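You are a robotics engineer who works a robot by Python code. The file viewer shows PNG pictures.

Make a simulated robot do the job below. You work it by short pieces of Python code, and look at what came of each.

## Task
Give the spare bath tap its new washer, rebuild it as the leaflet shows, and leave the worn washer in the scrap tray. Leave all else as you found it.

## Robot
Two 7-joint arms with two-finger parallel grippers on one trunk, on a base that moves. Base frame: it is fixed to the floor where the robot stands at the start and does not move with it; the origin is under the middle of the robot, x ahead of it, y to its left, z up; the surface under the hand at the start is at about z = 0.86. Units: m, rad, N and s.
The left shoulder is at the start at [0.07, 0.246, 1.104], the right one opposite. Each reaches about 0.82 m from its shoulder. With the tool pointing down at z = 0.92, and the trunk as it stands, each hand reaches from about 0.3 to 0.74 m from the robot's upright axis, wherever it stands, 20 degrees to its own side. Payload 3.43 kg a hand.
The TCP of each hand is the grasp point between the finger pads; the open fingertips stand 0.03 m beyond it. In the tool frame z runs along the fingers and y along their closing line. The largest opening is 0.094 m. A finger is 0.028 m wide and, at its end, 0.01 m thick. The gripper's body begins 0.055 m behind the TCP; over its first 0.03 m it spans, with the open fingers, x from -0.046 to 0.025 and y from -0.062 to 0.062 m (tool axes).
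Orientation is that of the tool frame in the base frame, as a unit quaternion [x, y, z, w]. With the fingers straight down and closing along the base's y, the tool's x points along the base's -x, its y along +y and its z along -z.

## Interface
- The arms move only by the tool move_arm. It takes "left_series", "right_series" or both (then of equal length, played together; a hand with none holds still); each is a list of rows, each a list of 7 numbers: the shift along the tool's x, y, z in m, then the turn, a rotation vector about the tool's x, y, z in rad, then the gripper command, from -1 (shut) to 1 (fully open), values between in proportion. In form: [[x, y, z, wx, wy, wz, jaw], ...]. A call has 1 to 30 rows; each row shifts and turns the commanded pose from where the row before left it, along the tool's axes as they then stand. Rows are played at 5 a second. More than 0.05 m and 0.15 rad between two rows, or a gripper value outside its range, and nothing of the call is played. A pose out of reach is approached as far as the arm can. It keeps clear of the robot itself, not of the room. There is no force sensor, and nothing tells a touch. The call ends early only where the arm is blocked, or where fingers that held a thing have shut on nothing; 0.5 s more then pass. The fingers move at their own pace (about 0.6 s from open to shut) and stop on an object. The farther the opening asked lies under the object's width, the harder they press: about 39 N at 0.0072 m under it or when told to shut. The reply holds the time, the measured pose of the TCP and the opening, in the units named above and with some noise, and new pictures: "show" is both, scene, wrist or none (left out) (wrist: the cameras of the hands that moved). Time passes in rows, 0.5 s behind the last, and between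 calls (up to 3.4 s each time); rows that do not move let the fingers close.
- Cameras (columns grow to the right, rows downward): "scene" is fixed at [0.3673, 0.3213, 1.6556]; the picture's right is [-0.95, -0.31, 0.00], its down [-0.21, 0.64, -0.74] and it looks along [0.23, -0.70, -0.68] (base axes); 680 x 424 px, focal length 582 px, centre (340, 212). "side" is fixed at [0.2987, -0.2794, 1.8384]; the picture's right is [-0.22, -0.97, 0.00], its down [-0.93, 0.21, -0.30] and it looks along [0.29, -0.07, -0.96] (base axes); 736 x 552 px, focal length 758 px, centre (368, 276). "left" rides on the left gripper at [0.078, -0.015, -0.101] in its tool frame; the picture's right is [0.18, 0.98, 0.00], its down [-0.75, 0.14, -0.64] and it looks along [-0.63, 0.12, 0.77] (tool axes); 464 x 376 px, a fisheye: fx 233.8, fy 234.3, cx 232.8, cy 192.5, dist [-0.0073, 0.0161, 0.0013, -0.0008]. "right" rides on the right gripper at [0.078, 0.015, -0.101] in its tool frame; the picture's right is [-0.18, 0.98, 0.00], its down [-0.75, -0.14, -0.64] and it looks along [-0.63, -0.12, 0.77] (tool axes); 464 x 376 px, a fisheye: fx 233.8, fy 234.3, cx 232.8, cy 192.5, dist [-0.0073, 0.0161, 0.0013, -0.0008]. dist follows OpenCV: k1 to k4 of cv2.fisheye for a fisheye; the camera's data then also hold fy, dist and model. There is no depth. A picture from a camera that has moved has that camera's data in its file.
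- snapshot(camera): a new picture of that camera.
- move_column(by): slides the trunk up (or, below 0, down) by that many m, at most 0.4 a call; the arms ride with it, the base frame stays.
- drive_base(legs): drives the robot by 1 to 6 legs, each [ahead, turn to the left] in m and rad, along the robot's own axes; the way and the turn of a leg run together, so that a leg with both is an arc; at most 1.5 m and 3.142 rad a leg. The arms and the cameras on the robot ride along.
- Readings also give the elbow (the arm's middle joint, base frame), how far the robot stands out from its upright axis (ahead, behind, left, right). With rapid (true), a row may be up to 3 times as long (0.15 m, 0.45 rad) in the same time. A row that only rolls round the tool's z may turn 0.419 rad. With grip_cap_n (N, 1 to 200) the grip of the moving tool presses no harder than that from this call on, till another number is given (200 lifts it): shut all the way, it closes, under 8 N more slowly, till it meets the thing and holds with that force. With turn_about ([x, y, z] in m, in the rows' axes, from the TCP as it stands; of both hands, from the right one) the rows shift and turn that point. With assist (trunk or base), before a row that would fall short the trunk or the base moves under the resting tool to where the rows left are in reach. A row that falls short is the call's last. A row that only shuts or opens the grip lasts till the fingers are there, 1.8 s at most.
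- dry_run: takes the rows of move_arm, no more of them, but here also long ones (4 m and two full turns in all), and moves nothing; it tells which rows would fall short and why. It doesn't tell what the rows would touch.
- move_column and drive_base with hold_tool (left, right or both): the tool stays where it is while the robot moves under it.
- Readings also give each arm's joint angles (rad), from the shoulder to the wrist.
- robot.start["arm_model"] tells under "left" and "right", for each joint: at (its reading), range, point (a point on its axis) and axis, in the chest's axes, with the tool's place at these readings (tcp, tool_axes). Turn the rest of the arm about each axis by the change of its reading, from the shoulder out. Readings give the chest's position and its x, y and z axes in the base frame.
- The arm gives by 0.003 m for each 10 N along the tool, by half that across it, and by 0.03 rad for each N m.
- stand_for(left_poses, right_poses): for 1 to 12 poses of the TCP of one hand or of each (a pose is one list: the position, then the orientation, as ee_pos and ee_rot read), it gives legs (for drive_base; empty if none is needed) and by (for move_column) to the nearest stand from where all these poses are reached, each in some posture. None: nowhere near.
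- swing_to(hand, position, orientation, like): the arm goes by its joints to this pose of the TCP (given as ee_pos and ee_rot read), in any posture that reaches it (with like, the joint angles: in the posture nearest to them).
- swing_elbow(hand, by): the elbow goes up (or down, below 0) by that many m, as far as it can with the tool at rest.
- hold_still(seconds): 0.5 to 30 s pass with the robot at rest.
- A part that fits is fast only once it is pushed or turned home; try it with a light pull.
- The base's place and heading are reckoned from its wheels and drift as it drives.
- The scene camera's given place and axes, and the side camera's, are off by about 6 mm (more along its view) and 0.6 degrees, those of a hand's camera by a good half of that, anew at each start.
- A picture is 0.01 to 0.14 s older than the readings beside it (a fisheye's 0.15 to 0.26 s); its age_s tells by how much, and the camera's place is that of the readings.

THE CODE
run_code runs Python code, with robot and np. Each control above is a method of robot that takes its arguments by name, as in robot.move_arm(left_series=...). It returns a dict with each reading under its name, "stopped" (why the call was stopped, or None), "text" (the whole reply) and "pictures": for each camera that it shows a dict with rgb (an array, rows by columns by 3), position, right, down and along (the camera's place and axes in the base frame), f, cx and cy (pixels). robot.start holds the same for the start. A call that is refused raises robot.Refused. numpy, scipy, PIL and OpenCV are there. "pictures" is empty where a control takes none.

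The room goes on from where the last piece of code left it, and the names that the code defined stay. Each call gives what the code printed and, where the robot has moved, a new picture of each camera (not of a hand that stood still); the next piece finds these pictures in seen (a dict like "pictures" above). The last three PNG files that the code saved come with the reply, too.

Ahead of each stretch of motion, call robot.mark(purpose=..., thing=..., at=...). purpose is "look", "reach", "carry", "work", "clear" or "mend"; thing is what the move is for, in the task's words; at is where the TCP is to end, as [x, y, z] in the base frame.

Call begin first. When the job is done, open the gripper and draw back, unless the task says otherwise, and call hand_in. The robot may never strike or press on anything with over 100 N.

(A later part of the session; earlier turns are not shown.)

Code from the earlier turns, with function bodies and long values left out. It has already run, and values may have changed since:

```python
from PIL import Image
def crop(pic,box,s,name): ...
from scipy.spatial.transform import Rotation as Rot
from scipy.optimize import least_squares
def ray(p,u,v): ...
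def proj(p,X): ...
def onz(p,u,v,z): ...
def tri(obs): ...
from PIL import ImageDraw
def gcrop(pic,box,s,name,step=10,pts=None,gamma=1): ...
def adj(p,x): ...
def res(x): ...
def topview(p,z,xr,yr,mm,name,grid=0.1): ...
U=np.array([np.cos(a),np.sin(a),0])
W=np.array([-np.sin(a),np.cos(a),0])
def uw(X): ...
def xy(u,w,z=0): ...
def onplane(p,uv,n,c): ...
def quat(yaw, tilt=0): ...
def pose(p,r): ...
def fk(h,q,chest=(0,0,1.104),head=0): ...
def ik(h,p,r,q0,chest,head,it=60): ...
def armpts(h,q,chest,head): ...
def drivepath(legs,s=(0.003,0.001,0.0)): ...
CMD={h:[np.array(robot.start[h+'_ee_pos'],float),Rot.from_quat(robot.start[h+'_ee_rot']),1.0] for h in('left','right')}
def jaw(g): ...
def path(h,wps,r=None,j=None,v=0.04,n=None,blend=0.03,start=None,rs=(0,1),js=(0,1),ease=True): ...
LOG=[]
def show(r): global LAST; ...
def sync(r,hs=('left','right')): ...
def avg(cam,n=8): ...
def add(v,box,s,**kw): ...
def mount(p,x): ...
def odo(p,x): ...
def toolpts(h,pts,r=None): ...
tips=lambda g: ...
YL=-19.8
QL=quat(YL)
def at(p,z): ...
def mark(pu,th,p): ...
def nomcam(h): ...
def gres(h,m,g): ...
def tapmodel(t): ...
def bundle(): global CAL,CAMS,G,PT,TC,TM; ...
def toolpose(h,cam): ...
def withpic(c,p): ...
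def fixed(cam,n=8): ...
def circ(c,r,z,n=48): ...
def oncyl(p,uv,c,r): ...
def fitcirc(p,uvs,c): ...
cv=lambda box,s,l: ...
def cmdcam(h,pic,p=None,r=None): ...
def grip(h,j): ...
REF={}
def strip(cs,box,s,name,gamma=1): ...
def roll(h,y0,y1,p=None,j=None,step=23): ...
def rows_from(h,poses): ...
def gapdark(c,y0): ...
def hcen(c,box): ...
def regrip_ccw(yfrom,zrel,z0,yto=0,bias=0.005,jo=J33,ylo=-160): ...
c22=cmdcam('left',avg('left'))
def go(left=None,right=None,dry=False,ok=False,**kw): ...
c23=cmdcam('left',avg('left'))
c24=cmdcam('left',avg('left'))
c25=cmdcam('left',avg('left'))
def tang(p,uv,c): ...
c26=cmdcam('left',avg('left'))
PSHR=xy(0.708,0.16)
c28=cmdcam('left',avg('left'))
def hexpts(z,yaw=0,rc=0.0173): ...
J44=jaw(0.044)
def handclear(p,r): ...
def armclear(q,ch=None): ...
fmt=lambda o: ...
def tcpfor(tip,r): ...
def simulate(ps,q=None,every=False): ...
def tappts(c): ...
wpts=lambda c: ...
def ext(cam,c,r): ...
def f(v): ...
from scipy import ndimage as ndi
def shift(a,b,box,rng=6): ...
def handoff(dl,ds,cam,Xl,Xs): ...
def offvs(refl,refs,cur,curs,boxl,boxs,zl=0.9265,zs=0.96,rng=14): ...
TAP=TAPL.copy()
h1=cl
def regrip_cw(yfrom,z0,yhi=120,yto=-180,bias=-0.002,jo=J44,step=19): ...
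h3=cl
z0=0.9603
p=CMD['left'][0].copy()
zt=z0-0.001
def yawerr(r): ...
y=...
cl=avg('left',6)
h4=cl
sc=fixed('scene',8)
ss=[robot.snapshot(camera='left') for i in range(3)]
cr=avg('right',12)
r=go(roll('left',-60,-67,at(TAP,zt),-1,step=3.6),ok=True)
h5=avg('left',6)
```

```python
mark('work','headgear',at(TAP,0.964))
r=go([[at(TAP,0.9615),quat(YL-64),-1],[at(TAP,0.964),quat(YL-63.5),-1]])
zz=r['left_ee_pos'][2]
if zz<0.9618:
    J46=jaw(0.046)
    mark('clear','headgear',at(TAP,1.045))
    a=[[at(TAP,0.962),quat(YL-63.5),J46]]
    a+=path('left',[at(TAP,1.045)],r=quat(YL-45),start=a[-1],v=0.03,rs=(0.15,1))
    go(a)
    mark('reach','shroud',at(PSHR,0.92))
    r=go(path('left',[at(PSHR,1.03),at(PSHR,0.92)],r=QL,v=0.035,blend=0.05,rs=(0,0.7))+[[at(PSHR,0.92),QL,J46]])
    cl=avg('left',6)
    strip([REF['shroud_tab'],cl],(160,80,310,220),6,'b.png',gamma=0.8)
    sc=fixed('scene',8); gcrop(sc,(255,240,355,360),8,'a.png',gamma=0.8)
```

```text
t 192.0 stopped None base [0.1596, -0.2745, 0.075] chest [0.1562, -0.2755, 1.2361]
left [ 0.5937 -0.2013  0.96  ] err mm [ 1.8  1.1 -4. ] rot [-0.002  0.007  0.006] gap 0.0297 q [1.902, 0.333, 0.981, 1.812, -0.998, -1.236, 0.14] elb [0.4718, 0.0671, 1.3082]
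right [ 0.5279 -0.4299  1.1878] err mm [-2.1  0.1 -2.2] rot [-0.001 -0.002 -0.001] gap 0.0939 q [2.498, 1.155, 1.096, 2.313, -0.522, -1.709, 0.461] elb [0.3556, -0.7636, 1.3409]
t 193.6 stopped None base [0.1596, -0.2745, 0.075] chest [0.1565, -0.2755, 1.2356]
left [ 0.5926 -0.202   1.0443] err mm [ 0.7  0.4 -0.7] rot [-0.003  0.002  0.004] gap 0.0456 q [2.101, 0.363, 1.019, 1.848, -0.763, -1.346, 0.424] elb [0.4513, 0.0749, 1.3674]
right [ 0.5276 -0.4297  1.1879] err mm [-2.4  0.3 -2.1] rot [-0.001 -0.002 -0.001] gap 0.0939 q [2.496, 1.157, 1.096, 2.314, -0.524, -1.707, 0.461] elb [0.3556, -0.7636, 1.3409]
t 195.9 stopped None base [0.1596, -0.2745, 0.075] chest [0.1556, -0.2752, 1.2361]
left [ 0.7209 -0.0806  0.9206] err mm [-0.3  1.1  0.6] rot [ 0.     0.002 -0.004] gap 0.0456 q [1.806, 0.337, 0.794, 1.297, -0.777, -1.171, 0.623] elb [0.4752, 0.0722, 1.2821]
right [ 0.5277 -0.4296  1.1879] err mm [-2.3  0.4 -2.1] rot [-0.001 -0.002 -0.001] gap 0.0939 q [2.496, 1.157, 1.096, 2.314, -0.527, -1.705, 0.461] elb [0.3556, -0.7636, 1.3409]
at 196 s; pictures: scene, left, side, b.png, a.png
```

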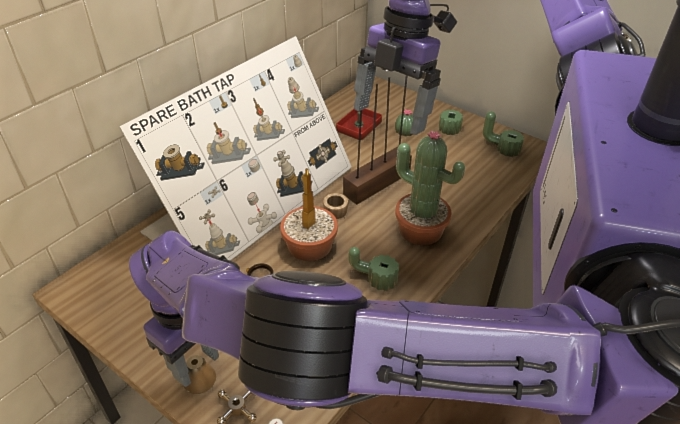

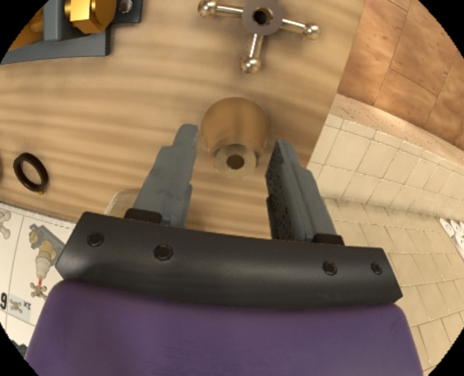

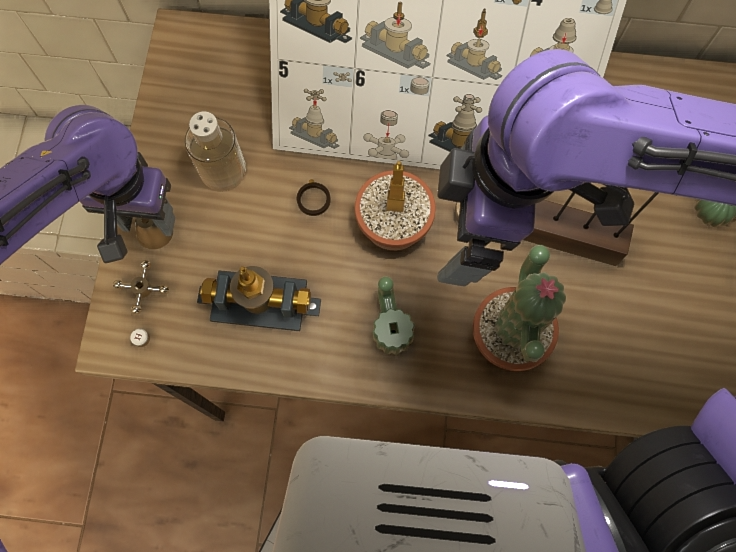

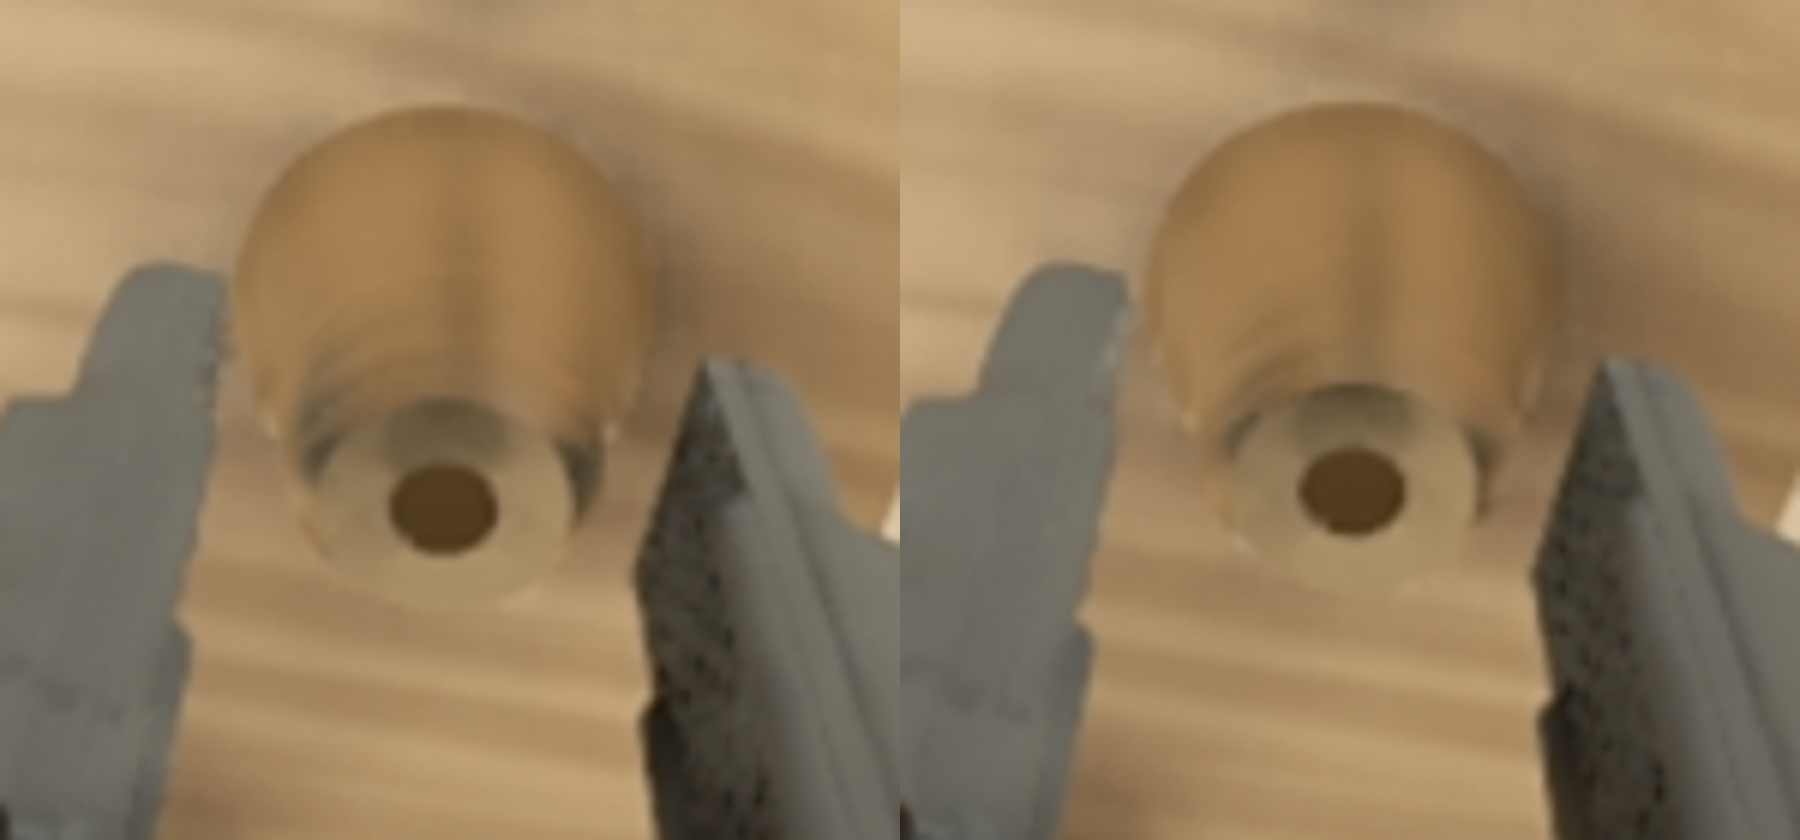

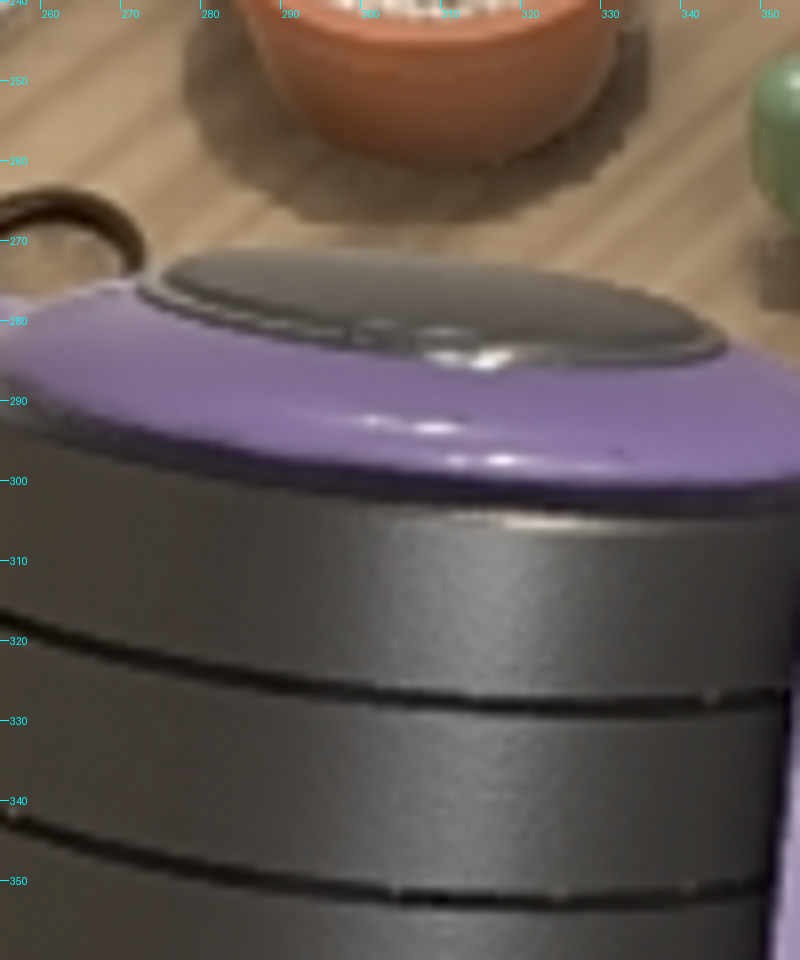

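```python
s_pick=cl
def hole(c,c0,rad=16,thr=None):
    g=c['rgb'].astype(float).mean(2); x0,y0=int(c0[0]-rad),int(c0[1]-rad)
    sub=ndi.zoom(g[y0:y0+2*rad,x0:x0+2*rad],8,order=3,grid_mode=True,mode='nearest')
    lo=sub[8*rad-8:8*rad+8,8*rad-8:8*rad+8].mean(); hi=np.median(sub[sub>lo+30])
    m=sub<(thr or (lo+hi)/2); lab,_=ndi.label(m); m=lab==lab[8*rad,8*rad]
    yy,xx=np.nonzero(m); ev=np.linalg.eigvalsh(np.cov(xx,yy))
    return np.array([x0+(xx.mean()+.5)/8,y0+(yy.mean()+.5)/8]),4*np.sqrt(ev)/8
for k,c,c0 in (('tab',REF['shroud_tab'],(234,165)),('now',cl,(235,162))):
    print(k,hole(c,c0), c.get('age_s'))
Image.fromarray(np.hstack([REF['shroud']['rgb'],REF['shroud_tab']['rgb'],cl['rgb']])).save('a.png')
for box in ((190,0,330,75),(10,0,150,70),(5,145,55,200),(200,92,270,125),(220,150,250,180)):
    print(box,shift(REF['shroud_tab'],cl,box,5))
```

```text
tab (array([233.5869, 160.005 ]), array([19.7032, 26.4648])) 0.197
now (array([235.4149, 161.6709]), array([15.2245, 17.9238])) 0.177
(190, 0, 330, 75) (array([0.6844, 1.5112]), np.float64(0.8534408378766213))
(10, 0, 150, 70) (array([5.459 , 0.3372]), np.float64(0.4515150646860209))
(5, 145, 55, 200) (array([ 3.0692, -1.3837]), np.float64(0.9929205825686193))
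(200, 92, 270, 125) (array([ 1.5858, -0.5032]), np.float64(0.9551387822464349))
(220, 150, 250, 180) (array([ 1.5276, -2.9355]), np.float64(0.9766430138001976))
at 196 s; pictures: a.png
```

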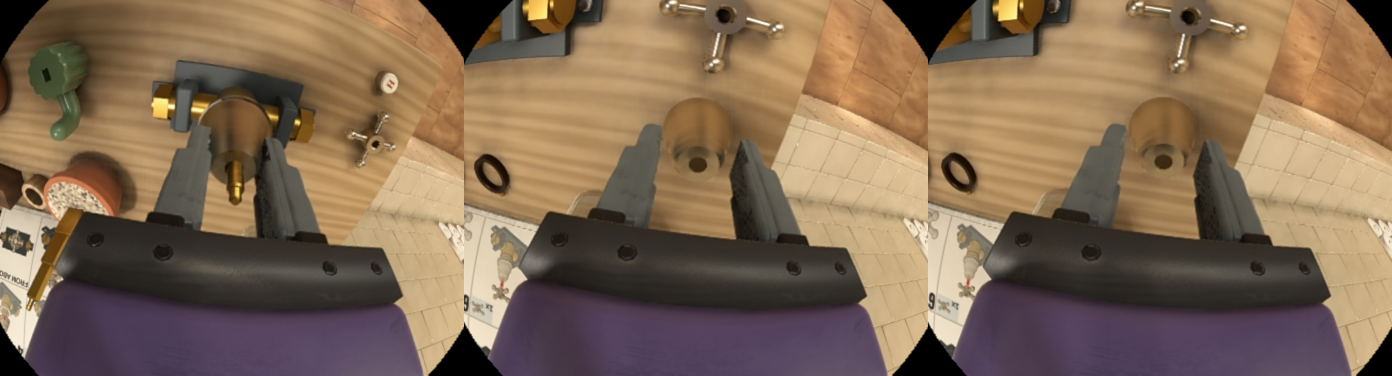

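```python
R0=REF['shroud_tab']; print(R0['position'],cl['position'],REF['shroud']['position'])
obs=[((234,165),0.908,(1.53,-2.94)),((235,105),0.865,(1.59,-0.5)),((260,35),0.87,(0.68,1.51)),((28,172),0.862,(3.07,-1.38))]
Xs=[onz(R0,*o[0],o[1]) for o in obs]
f=lambda d:np.concatenate([proj(R0,X-d)-proj(R0,X)-np.array(o[2]) for X,o in zip(Xs,obs)])
s=least_squares(f,np.zeros(3),x_scale=0.001); print(s.x*1000,s.fun.round(2),'u,w',s.x@U*1000,s.x@W*1000)
for l in LOG:
    if 'left_ee_pos' in l and abs(l['left_ee_pos'][0]-0.721)<0.01: print(l['time'],l['left_ee_pos'],l['left_finger_gap'])
for l in LOG:
    if 'left_ee_pos' in l and l['time']<110: print(l['time'],l['left_ee_pos'],l['left_finger_gap'],np.round(l['left_ee_rot'],3))
```

```text
[ 0.651  -0.0711  1.0145] [ 0.6457 -0.0676  1.0215] [ 0.5218 -0.1921  1.081 ]
[-1.1219 -0.7662  4.3153] [ 0.12  0.23 -0.26 -0.09  0.07 -0.03  0.09 -0.26] u,w -0.8075301352467018 -1.0925625487660657
12.5 [0.7229, -0.1292, 1.2541] 0.094
82.9 [0.7218, -0.0816, 0.9217] 0.0299
83.6 [0.7218, -0.0817, 0.9216] 0.046
195.9 [0.7209, -0.0806, 0.9206] 0.0456
2.2 [0.5777, 0.1027, 1.2536] 0.094 [0. 1. 0. 0.]
4.7 [0.5789, 0.1034, 1.2544] 0.094 [0. 1. 0. 0.]
12.5 [0.7229, -0.1292, 1.2541] 0.094 [-0.038  0.999  0.     0.   ]
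14.7 [0.5888, -0.2041, 1.0589] 0.0448 [0.171 0.985 0.002 0.   ]
16.1 [0.5932, -0.201, 1.0259] 0.031 [ 0.17   0.985  0.002 -0.001]
17.0 [0.5932, -0.2024, 1.0272] 0.021 [ 0.17   0.985  0.002 -0.001]
18.2 [0.5932, -0.2017, 1.0281] 0.0206 [ 0.171  0.985  0.001 -0.004]
19.8 [0.5939, -0.2033, 1.0305] 0.0207 [-0.089  0.996  0.001 -0.001]
21.4 [0.5925, -0.2009, 1.0295] 0.0204 [-0.425  0.905  0.002 -0.001]
23.3 [0.5916, -0.2011, 1.0288] 0.0204 [ 0.708 -0.706 -0.003  0.001]
26.9 [0.5956, -0.2023, 1.028] 0.0333 [ 1.     0.     0.    -0.002]
27.4 [0.5952, -0.2023, 1.0278] 0.0333 [ 1.     0.001  0.    -0.002]
30.5 [0.5919, -0.2018, 1.0295] 0.0203 [ 0.172  0.985 -0.001 -0.001]
32.6 [0.592, -0.2019, 1.03] 0.0203 [ 0.821 -0.571 -0.002  0.002]
33.5 [0.5929, -0.2019, 1.029] 0.0203 [ 0.82  -0.572 -0.002 -0.001]
34.5 [0.5922, -0.2029, 1.0353] 0.0204 [ 0.82  -0.573 -0.001 -0.001]
38.4 [0.5919, -0.2031, 1.028] 0.0325 [ 1.     0.003 -0.002  0.   ]
41.3 [0.5924, -0.2014, 1.0284] 0.0209 [ 0.171  0.985 -0.002 -0.001]
43.5 [0.5928, -0.2017, 1.0289] 0.0209 [ 0.867 -0.499 -0.001  0.002]
47.5 [0.5928, -0.2015, 1.0284] 0.0328 [ 1.     0.     0.    -0.002]
50.5 [0.5924, -0.2013, 1.0289] 0.0204 [ 0.169  0.986 -0.002 -0.002]
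52.6 [0.5934, -0.2022, 1.0296] 0.0204 [ 0.867 -0.498 -0.001  0.002]
56.8 [0.5931, -0.2024, 1.0292] 0.0335 [ 1.     0.     0.    -0.002]
59.7 [0.5926, -0.2027, 1.0341] 0.0208 [ 0.171  0.985  0.    -0.002]
62.3 [0.579, -0.0408, 0.9062] 0.0208 [ 0.172  0.985 -0.001 -0.001]
63.5 [0.5778, -0.0421, 0.89] 0.0208 [0.172 0.985 0.    0.   ]
64.4 [0.5782, -0.042, 0.8897] 0.0327 [ 0.172  0.985  0.    -0.001]
67.1 [0.5919, -0.2025, 1.0087] 0.0937 [ 0.172  0.985  0.001 -0.002]
68.0 [0.5923, -0.2028, 1.0085] 0.0737 [ 0.172  0.985  0.001 -0.002]
69.1 [0.5922, -0.202, 1.0158] 0.0737 [ 0.172  0.985  0.001 -0.002]
72.4 [0.6438, -0.0537, 0.8928] 0.0737 [0.172 0.985 0.001 0.   ]
73.1 [0.6447, -0.0541, 0.8922] 0.0876 [0.172 0.985 0.    0.   ]
75.9 [0.5938, -0.2032, 1.0057] 0.0649 [0.172 0.985 0.    0.   ]
77.5 [0.5934, -0.2021, 0.9872] 0.0301 [ 0.171  0.985  0.    -0.001]
78.3 [0.593, -0.2036, 0.9925] 0.0299 [ 0.171  0.985  0.    -0.001]
82.9 [0.7218, -0.0816, 0.9217] 0.0299 [ 0.171  0.985  0.    -0.001]
83.6 [0.7218, -0.0817, 0.9216] 0.046 [ 0.171  0.985  0.    -0.001]
88.2 [0.5922, -0.2011, 0.9859] 0.046 [ 0.985 -0.171 -0.003  0.002]
90.1 [0.5931, -0.2029, 0.9601] 0.0295 [ 0.985 -0.171 -0.003  0.002]
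90.9 [0.5931, -0.2029, 0.9601] 0.0295 [ 0.985 -0.171 -0.004  0.001]
92.5 [0.593, -0.2024, 0.9603] 0.0295 [ 0.985  0.174 -0.001  0.002]
96.1 [0.5923, -0.2021, 0.9615] 0.0295 [ 0.768 -0.641  0.001  0.002]
100.1 [0.5932, -0.2025, 0.9606] 0.0445 [ 0.985 -0.174 -0.002  0.   ]
104.6 [0.5925, -0.2009, 0.9638] 0.0295 [ 0.769 -0.64   0.001  0.001]
108.7 [0.593, -0.2029, 0.9618] 0.0445 [ 0.985 -0.172 -0.001  0.001]
at 196 s; pictures: none, as the robot has not moved
```

```python
r=go(grip('left',-1),grip_cap_n=30)
cl=avg('left',6); s_held=cl
strip([REF['shroud'],cl],(160,80,310,220),6,'b.png',gamma=0.8)
print(hole(cl,(234,167),rad=12))
```

```text
t 197.0 stopped None base [0.1596, -0.2745, 0.075] chest [0.1554, -0.2752, 1.2361]
left [ 0.7209 -0.0806  0.9206] err mm [-0.3  1.1  0.6] rot [-0.002  0.002 -0.004] gap 0.0301 q [1.806, 0.335, 0.794, 1.295, -0.775, -1.171, 0.623] elb [0.4752, 0.0722, 1.2821]
right [ 0.5275 -0.4296  1.188 ] err mm [-2.5  0.4 -2. ] rot [-0.001 -0.002 -0.001] gap 0.0939 q [2.496, 1.157, 1.096, 2.314, -0.527, -1.705, 0.461] elb [0.3556, -0.7636, 1.3409]
(array([233.6324, 163.2945]), array([18.8027, 20.0266]))
at 197 s; pictures: scene, left, side, b.png
```

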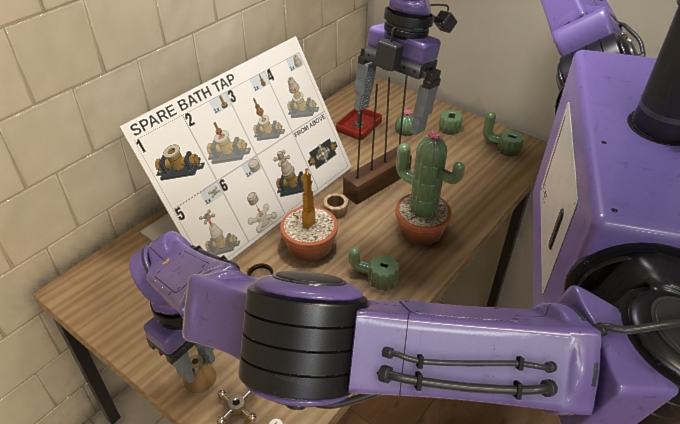

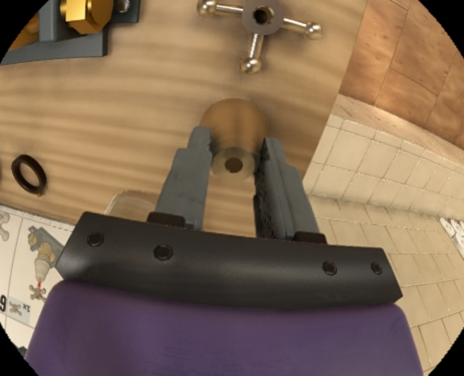

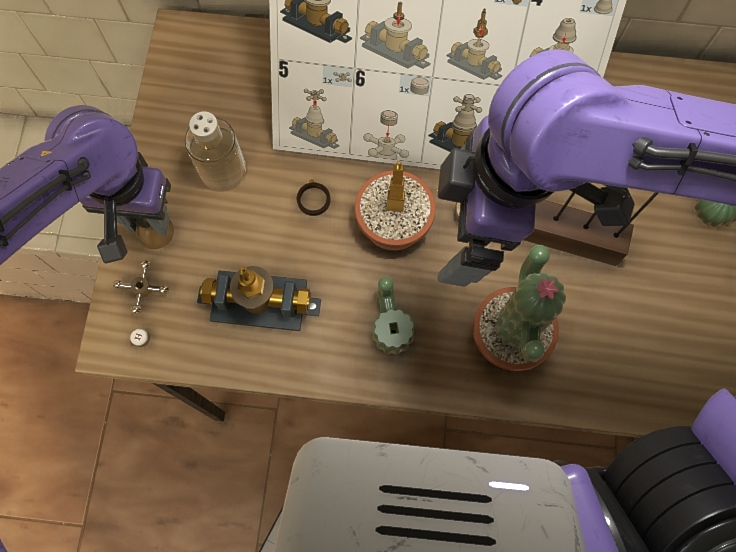

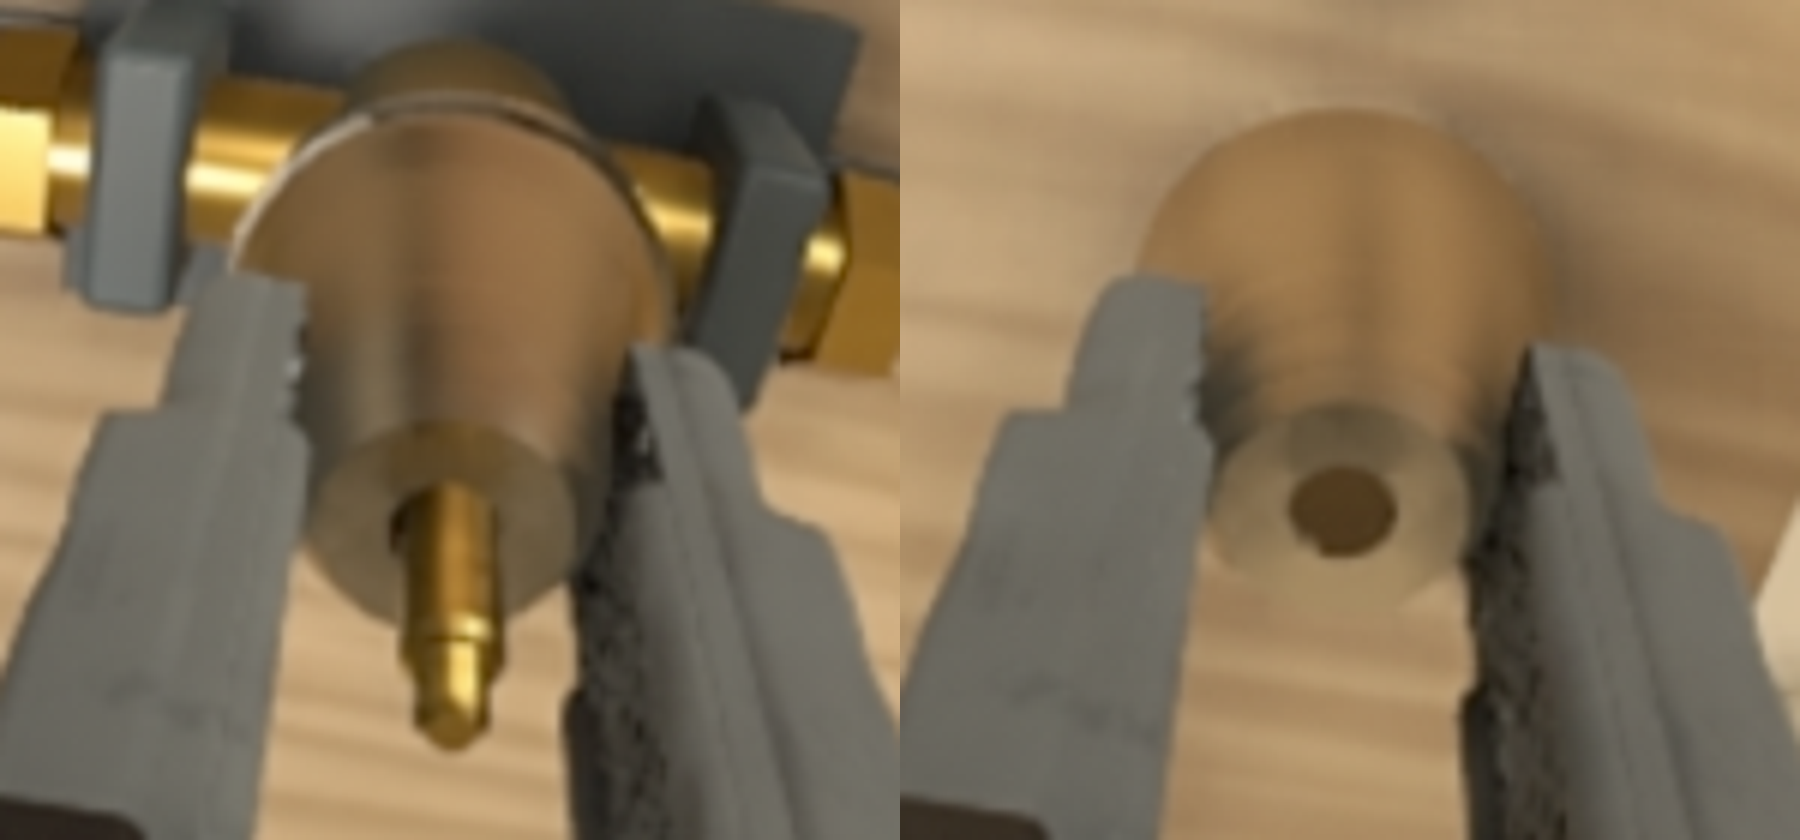

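```python
cl=avg('left',16); cr=avg('right',16); sd=fixed('side',16)
def tile(items,name,sz=520):
    ims=[]
    for c,box,g in items:
        ims.append(np.array(Image.fromarray((255*(c['rgb']/255.)**g).astype(np.uint8)).crop(box).resize((sz,sz),Image.BICUBIC)))
    Image.fromarray(np.hstack(ims)).save(name)
tile([(cl,(240,0,285,45),0.7),(REF['handle_tab'],(205,120,265,180),0.7),(REF['handle'],(205,120,265,180),0.7)],'a.png',600)
tile([(REF['shroud'],(212,165,258,211),0.8),(cr,(235,140,285,190),0.8),(sd,(225,255,280,310),0.8)],'b.png',600)
Image.fromarray(cr['rgb']).resize((1392,1128),Image.BICUBIC).save('c.png')
```

```text
at 197 s; pictures: a.png, b.png, c.png
```

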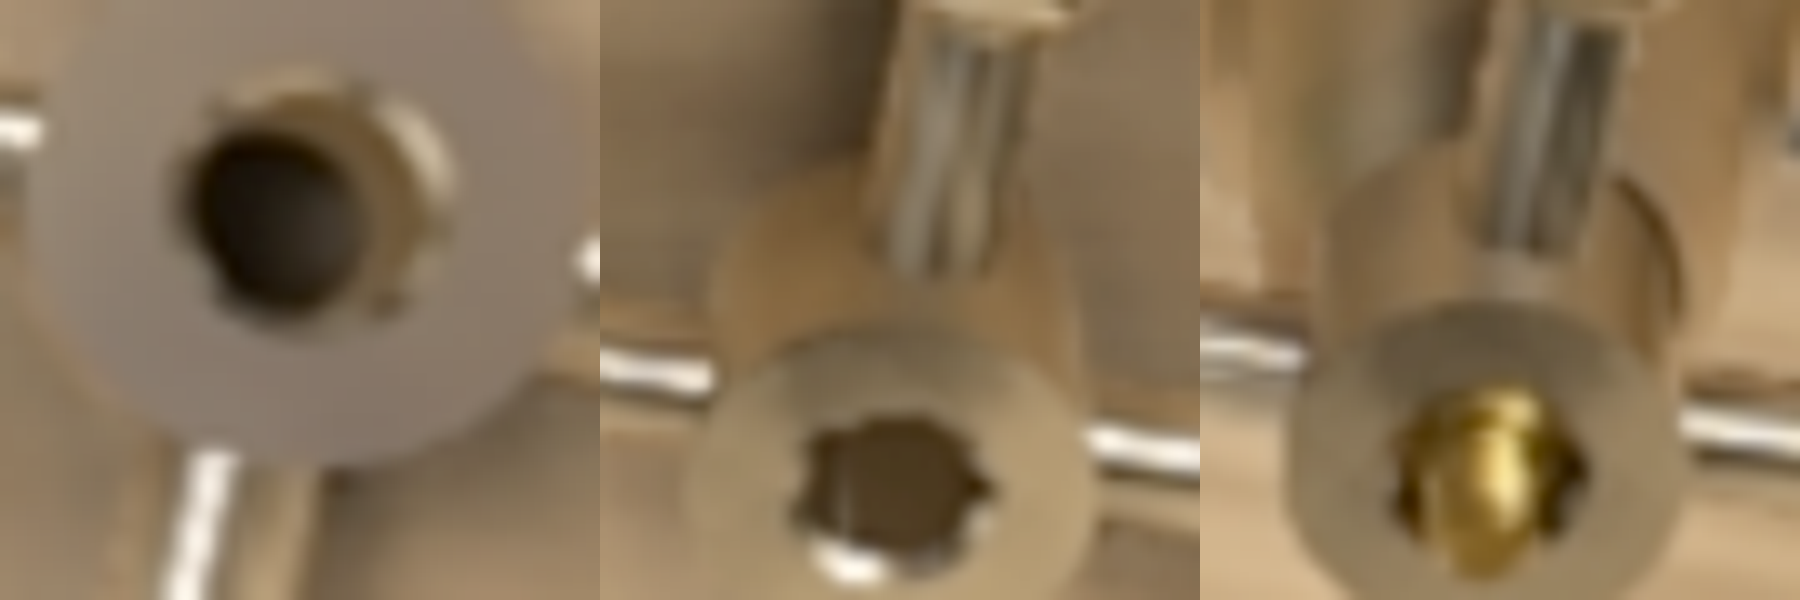

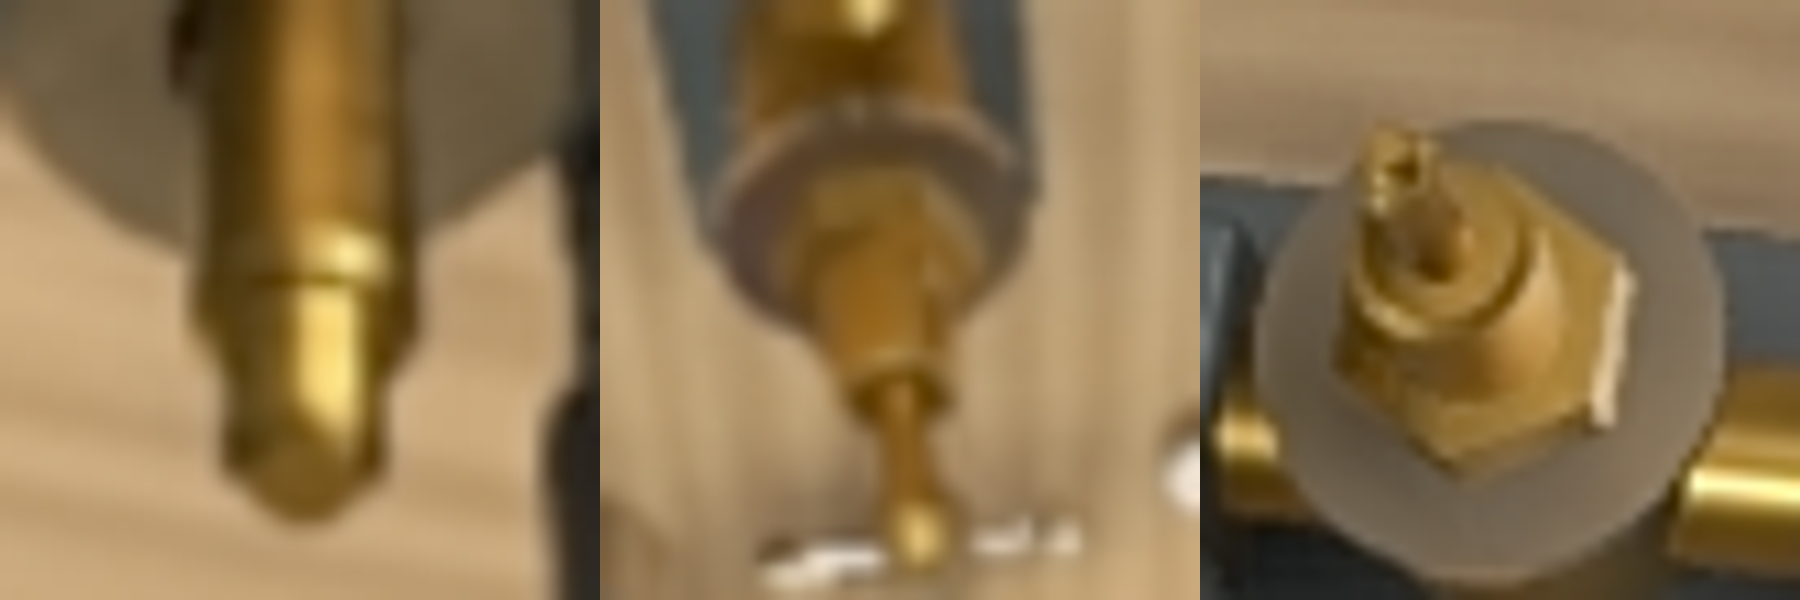

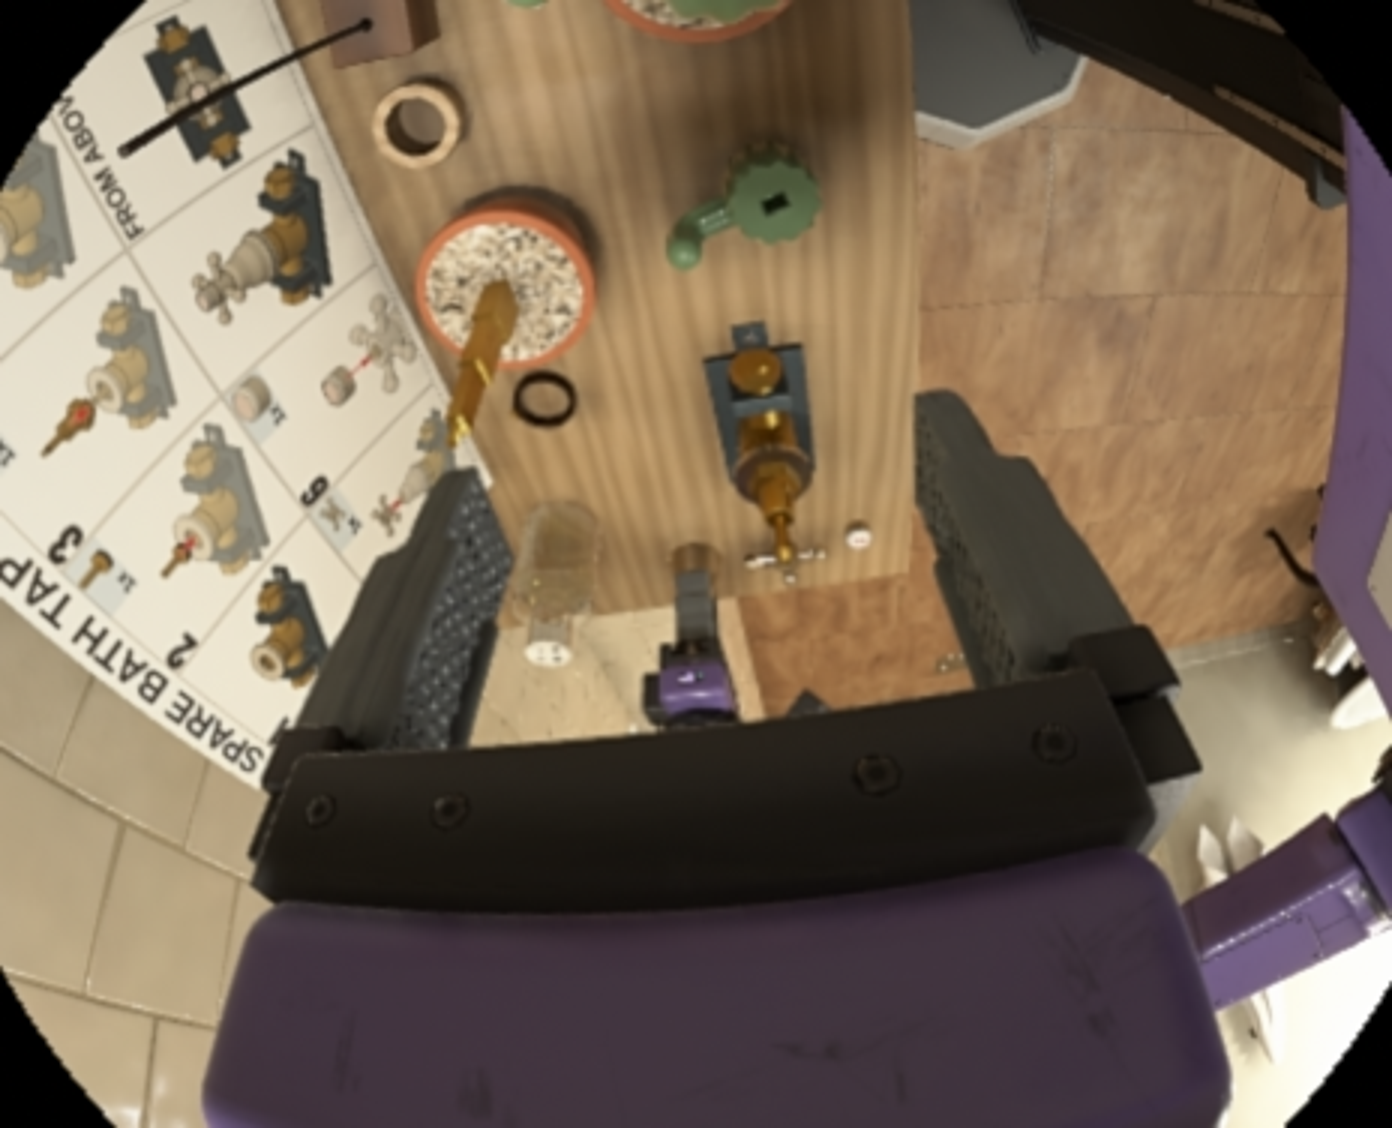

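```python
names=[k for k,v in globals().items() if isinstance(v,dict) and 'rgb' in v and v['rgb'].shape[:2]==(376,464)]
print(names)
ims=[]
for k in names:
    im=Image.fromarray(globals()[k]['rgb']).crop((150,70,320,240)); ImageDraw.Draw(im).text((2,2),k,fill=(0,255,255)); ims.append(np.array(im))
while len(ims)%10: ims.append(ims[0]*0)
Image.fromarray(np.vstack([np.hstack(ims[i:i+10]) for i in range(0,len(ims),10)])).save('a.png')
```

```text
['L', 'R', 'L0', 'R0', 'c', 'R1', 'L1', 'R2', 'L2', 'L3', 'R3', 'c3', 'L4', 'c4', 'c5', 'c6', 'c7', 'c8', 'c9', 'c11', 'c12', 'c13', 'c14', 'c15', 'c16', 'c17', 'c18', 'c19', 'c20', 'R20', 'c4s', 'c21', 'c22', 'c23', 'c24', 'c25', 'c26', 'c27', 'c28', 'c29', 'c30', 'c31', 'c32', 'c33', 'c34', 'd1', 'd2', 'd3', 'd4', 'd5', 'd6', 'cl', 'd7', 'd8', 'd9', 'd10', 'd11', 'e1', 'e2', 'cr', 'c_start', 'h1', 'h2', 'h3', 'cc', 'h4', 'h5', 's_pick', 's_held']
at 197 s; pictures: a.png
```

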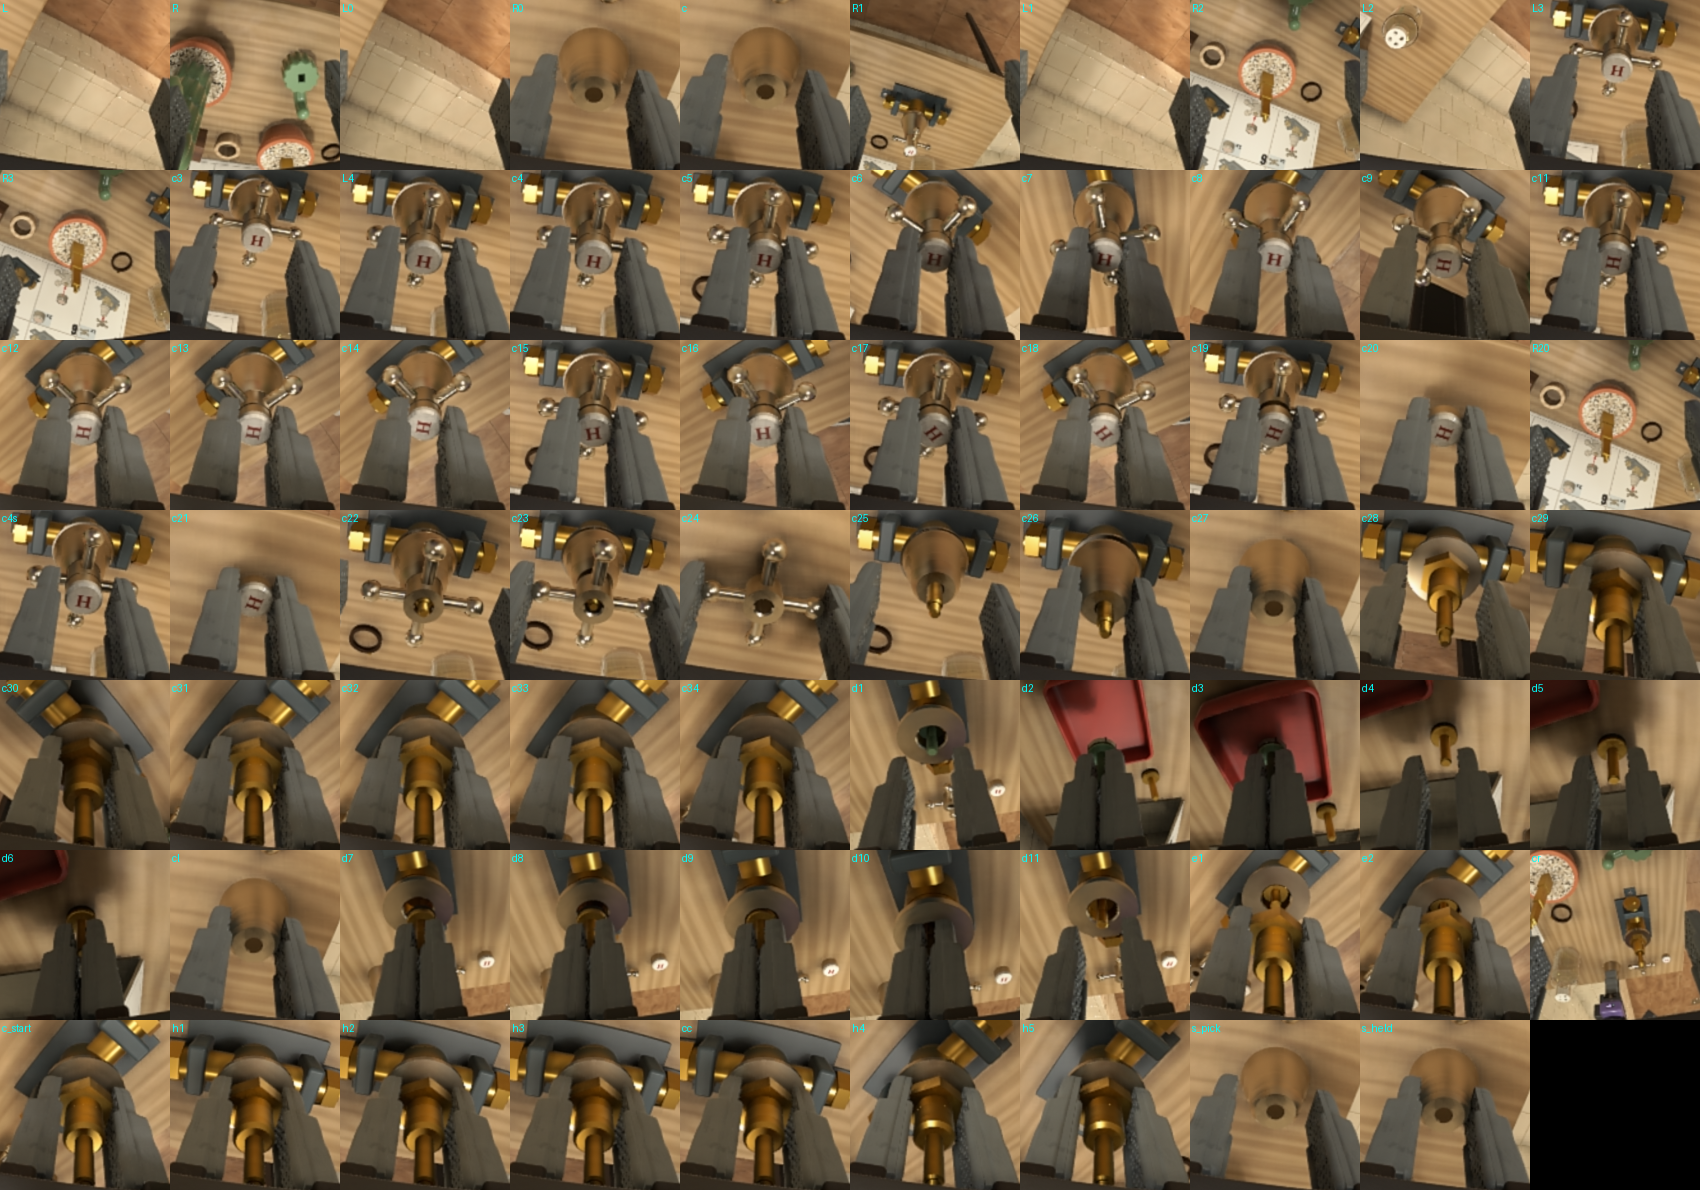

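```python
tile([(c25,(215,145,255,185),0.7),(c26,(215,165,255,205),0.7),(c28,(212,172,252,212),0.7)],'a.png',600)
tile([(c22,(216,148,250,182),0.7),(c23,(216,148,250,182),0.7),(c24,(216,149,250,183),0.7)],'b.png',600)
tile([(REF['handle'],(216,149,250,183),0.7),(REF['handle_tab'],(218,151,252,185),0.7),(h1,(50,86,80,116),0.7)],'c.png',600)
```

```text
at 197 s; pictures: a.png, b.png, c.png
```

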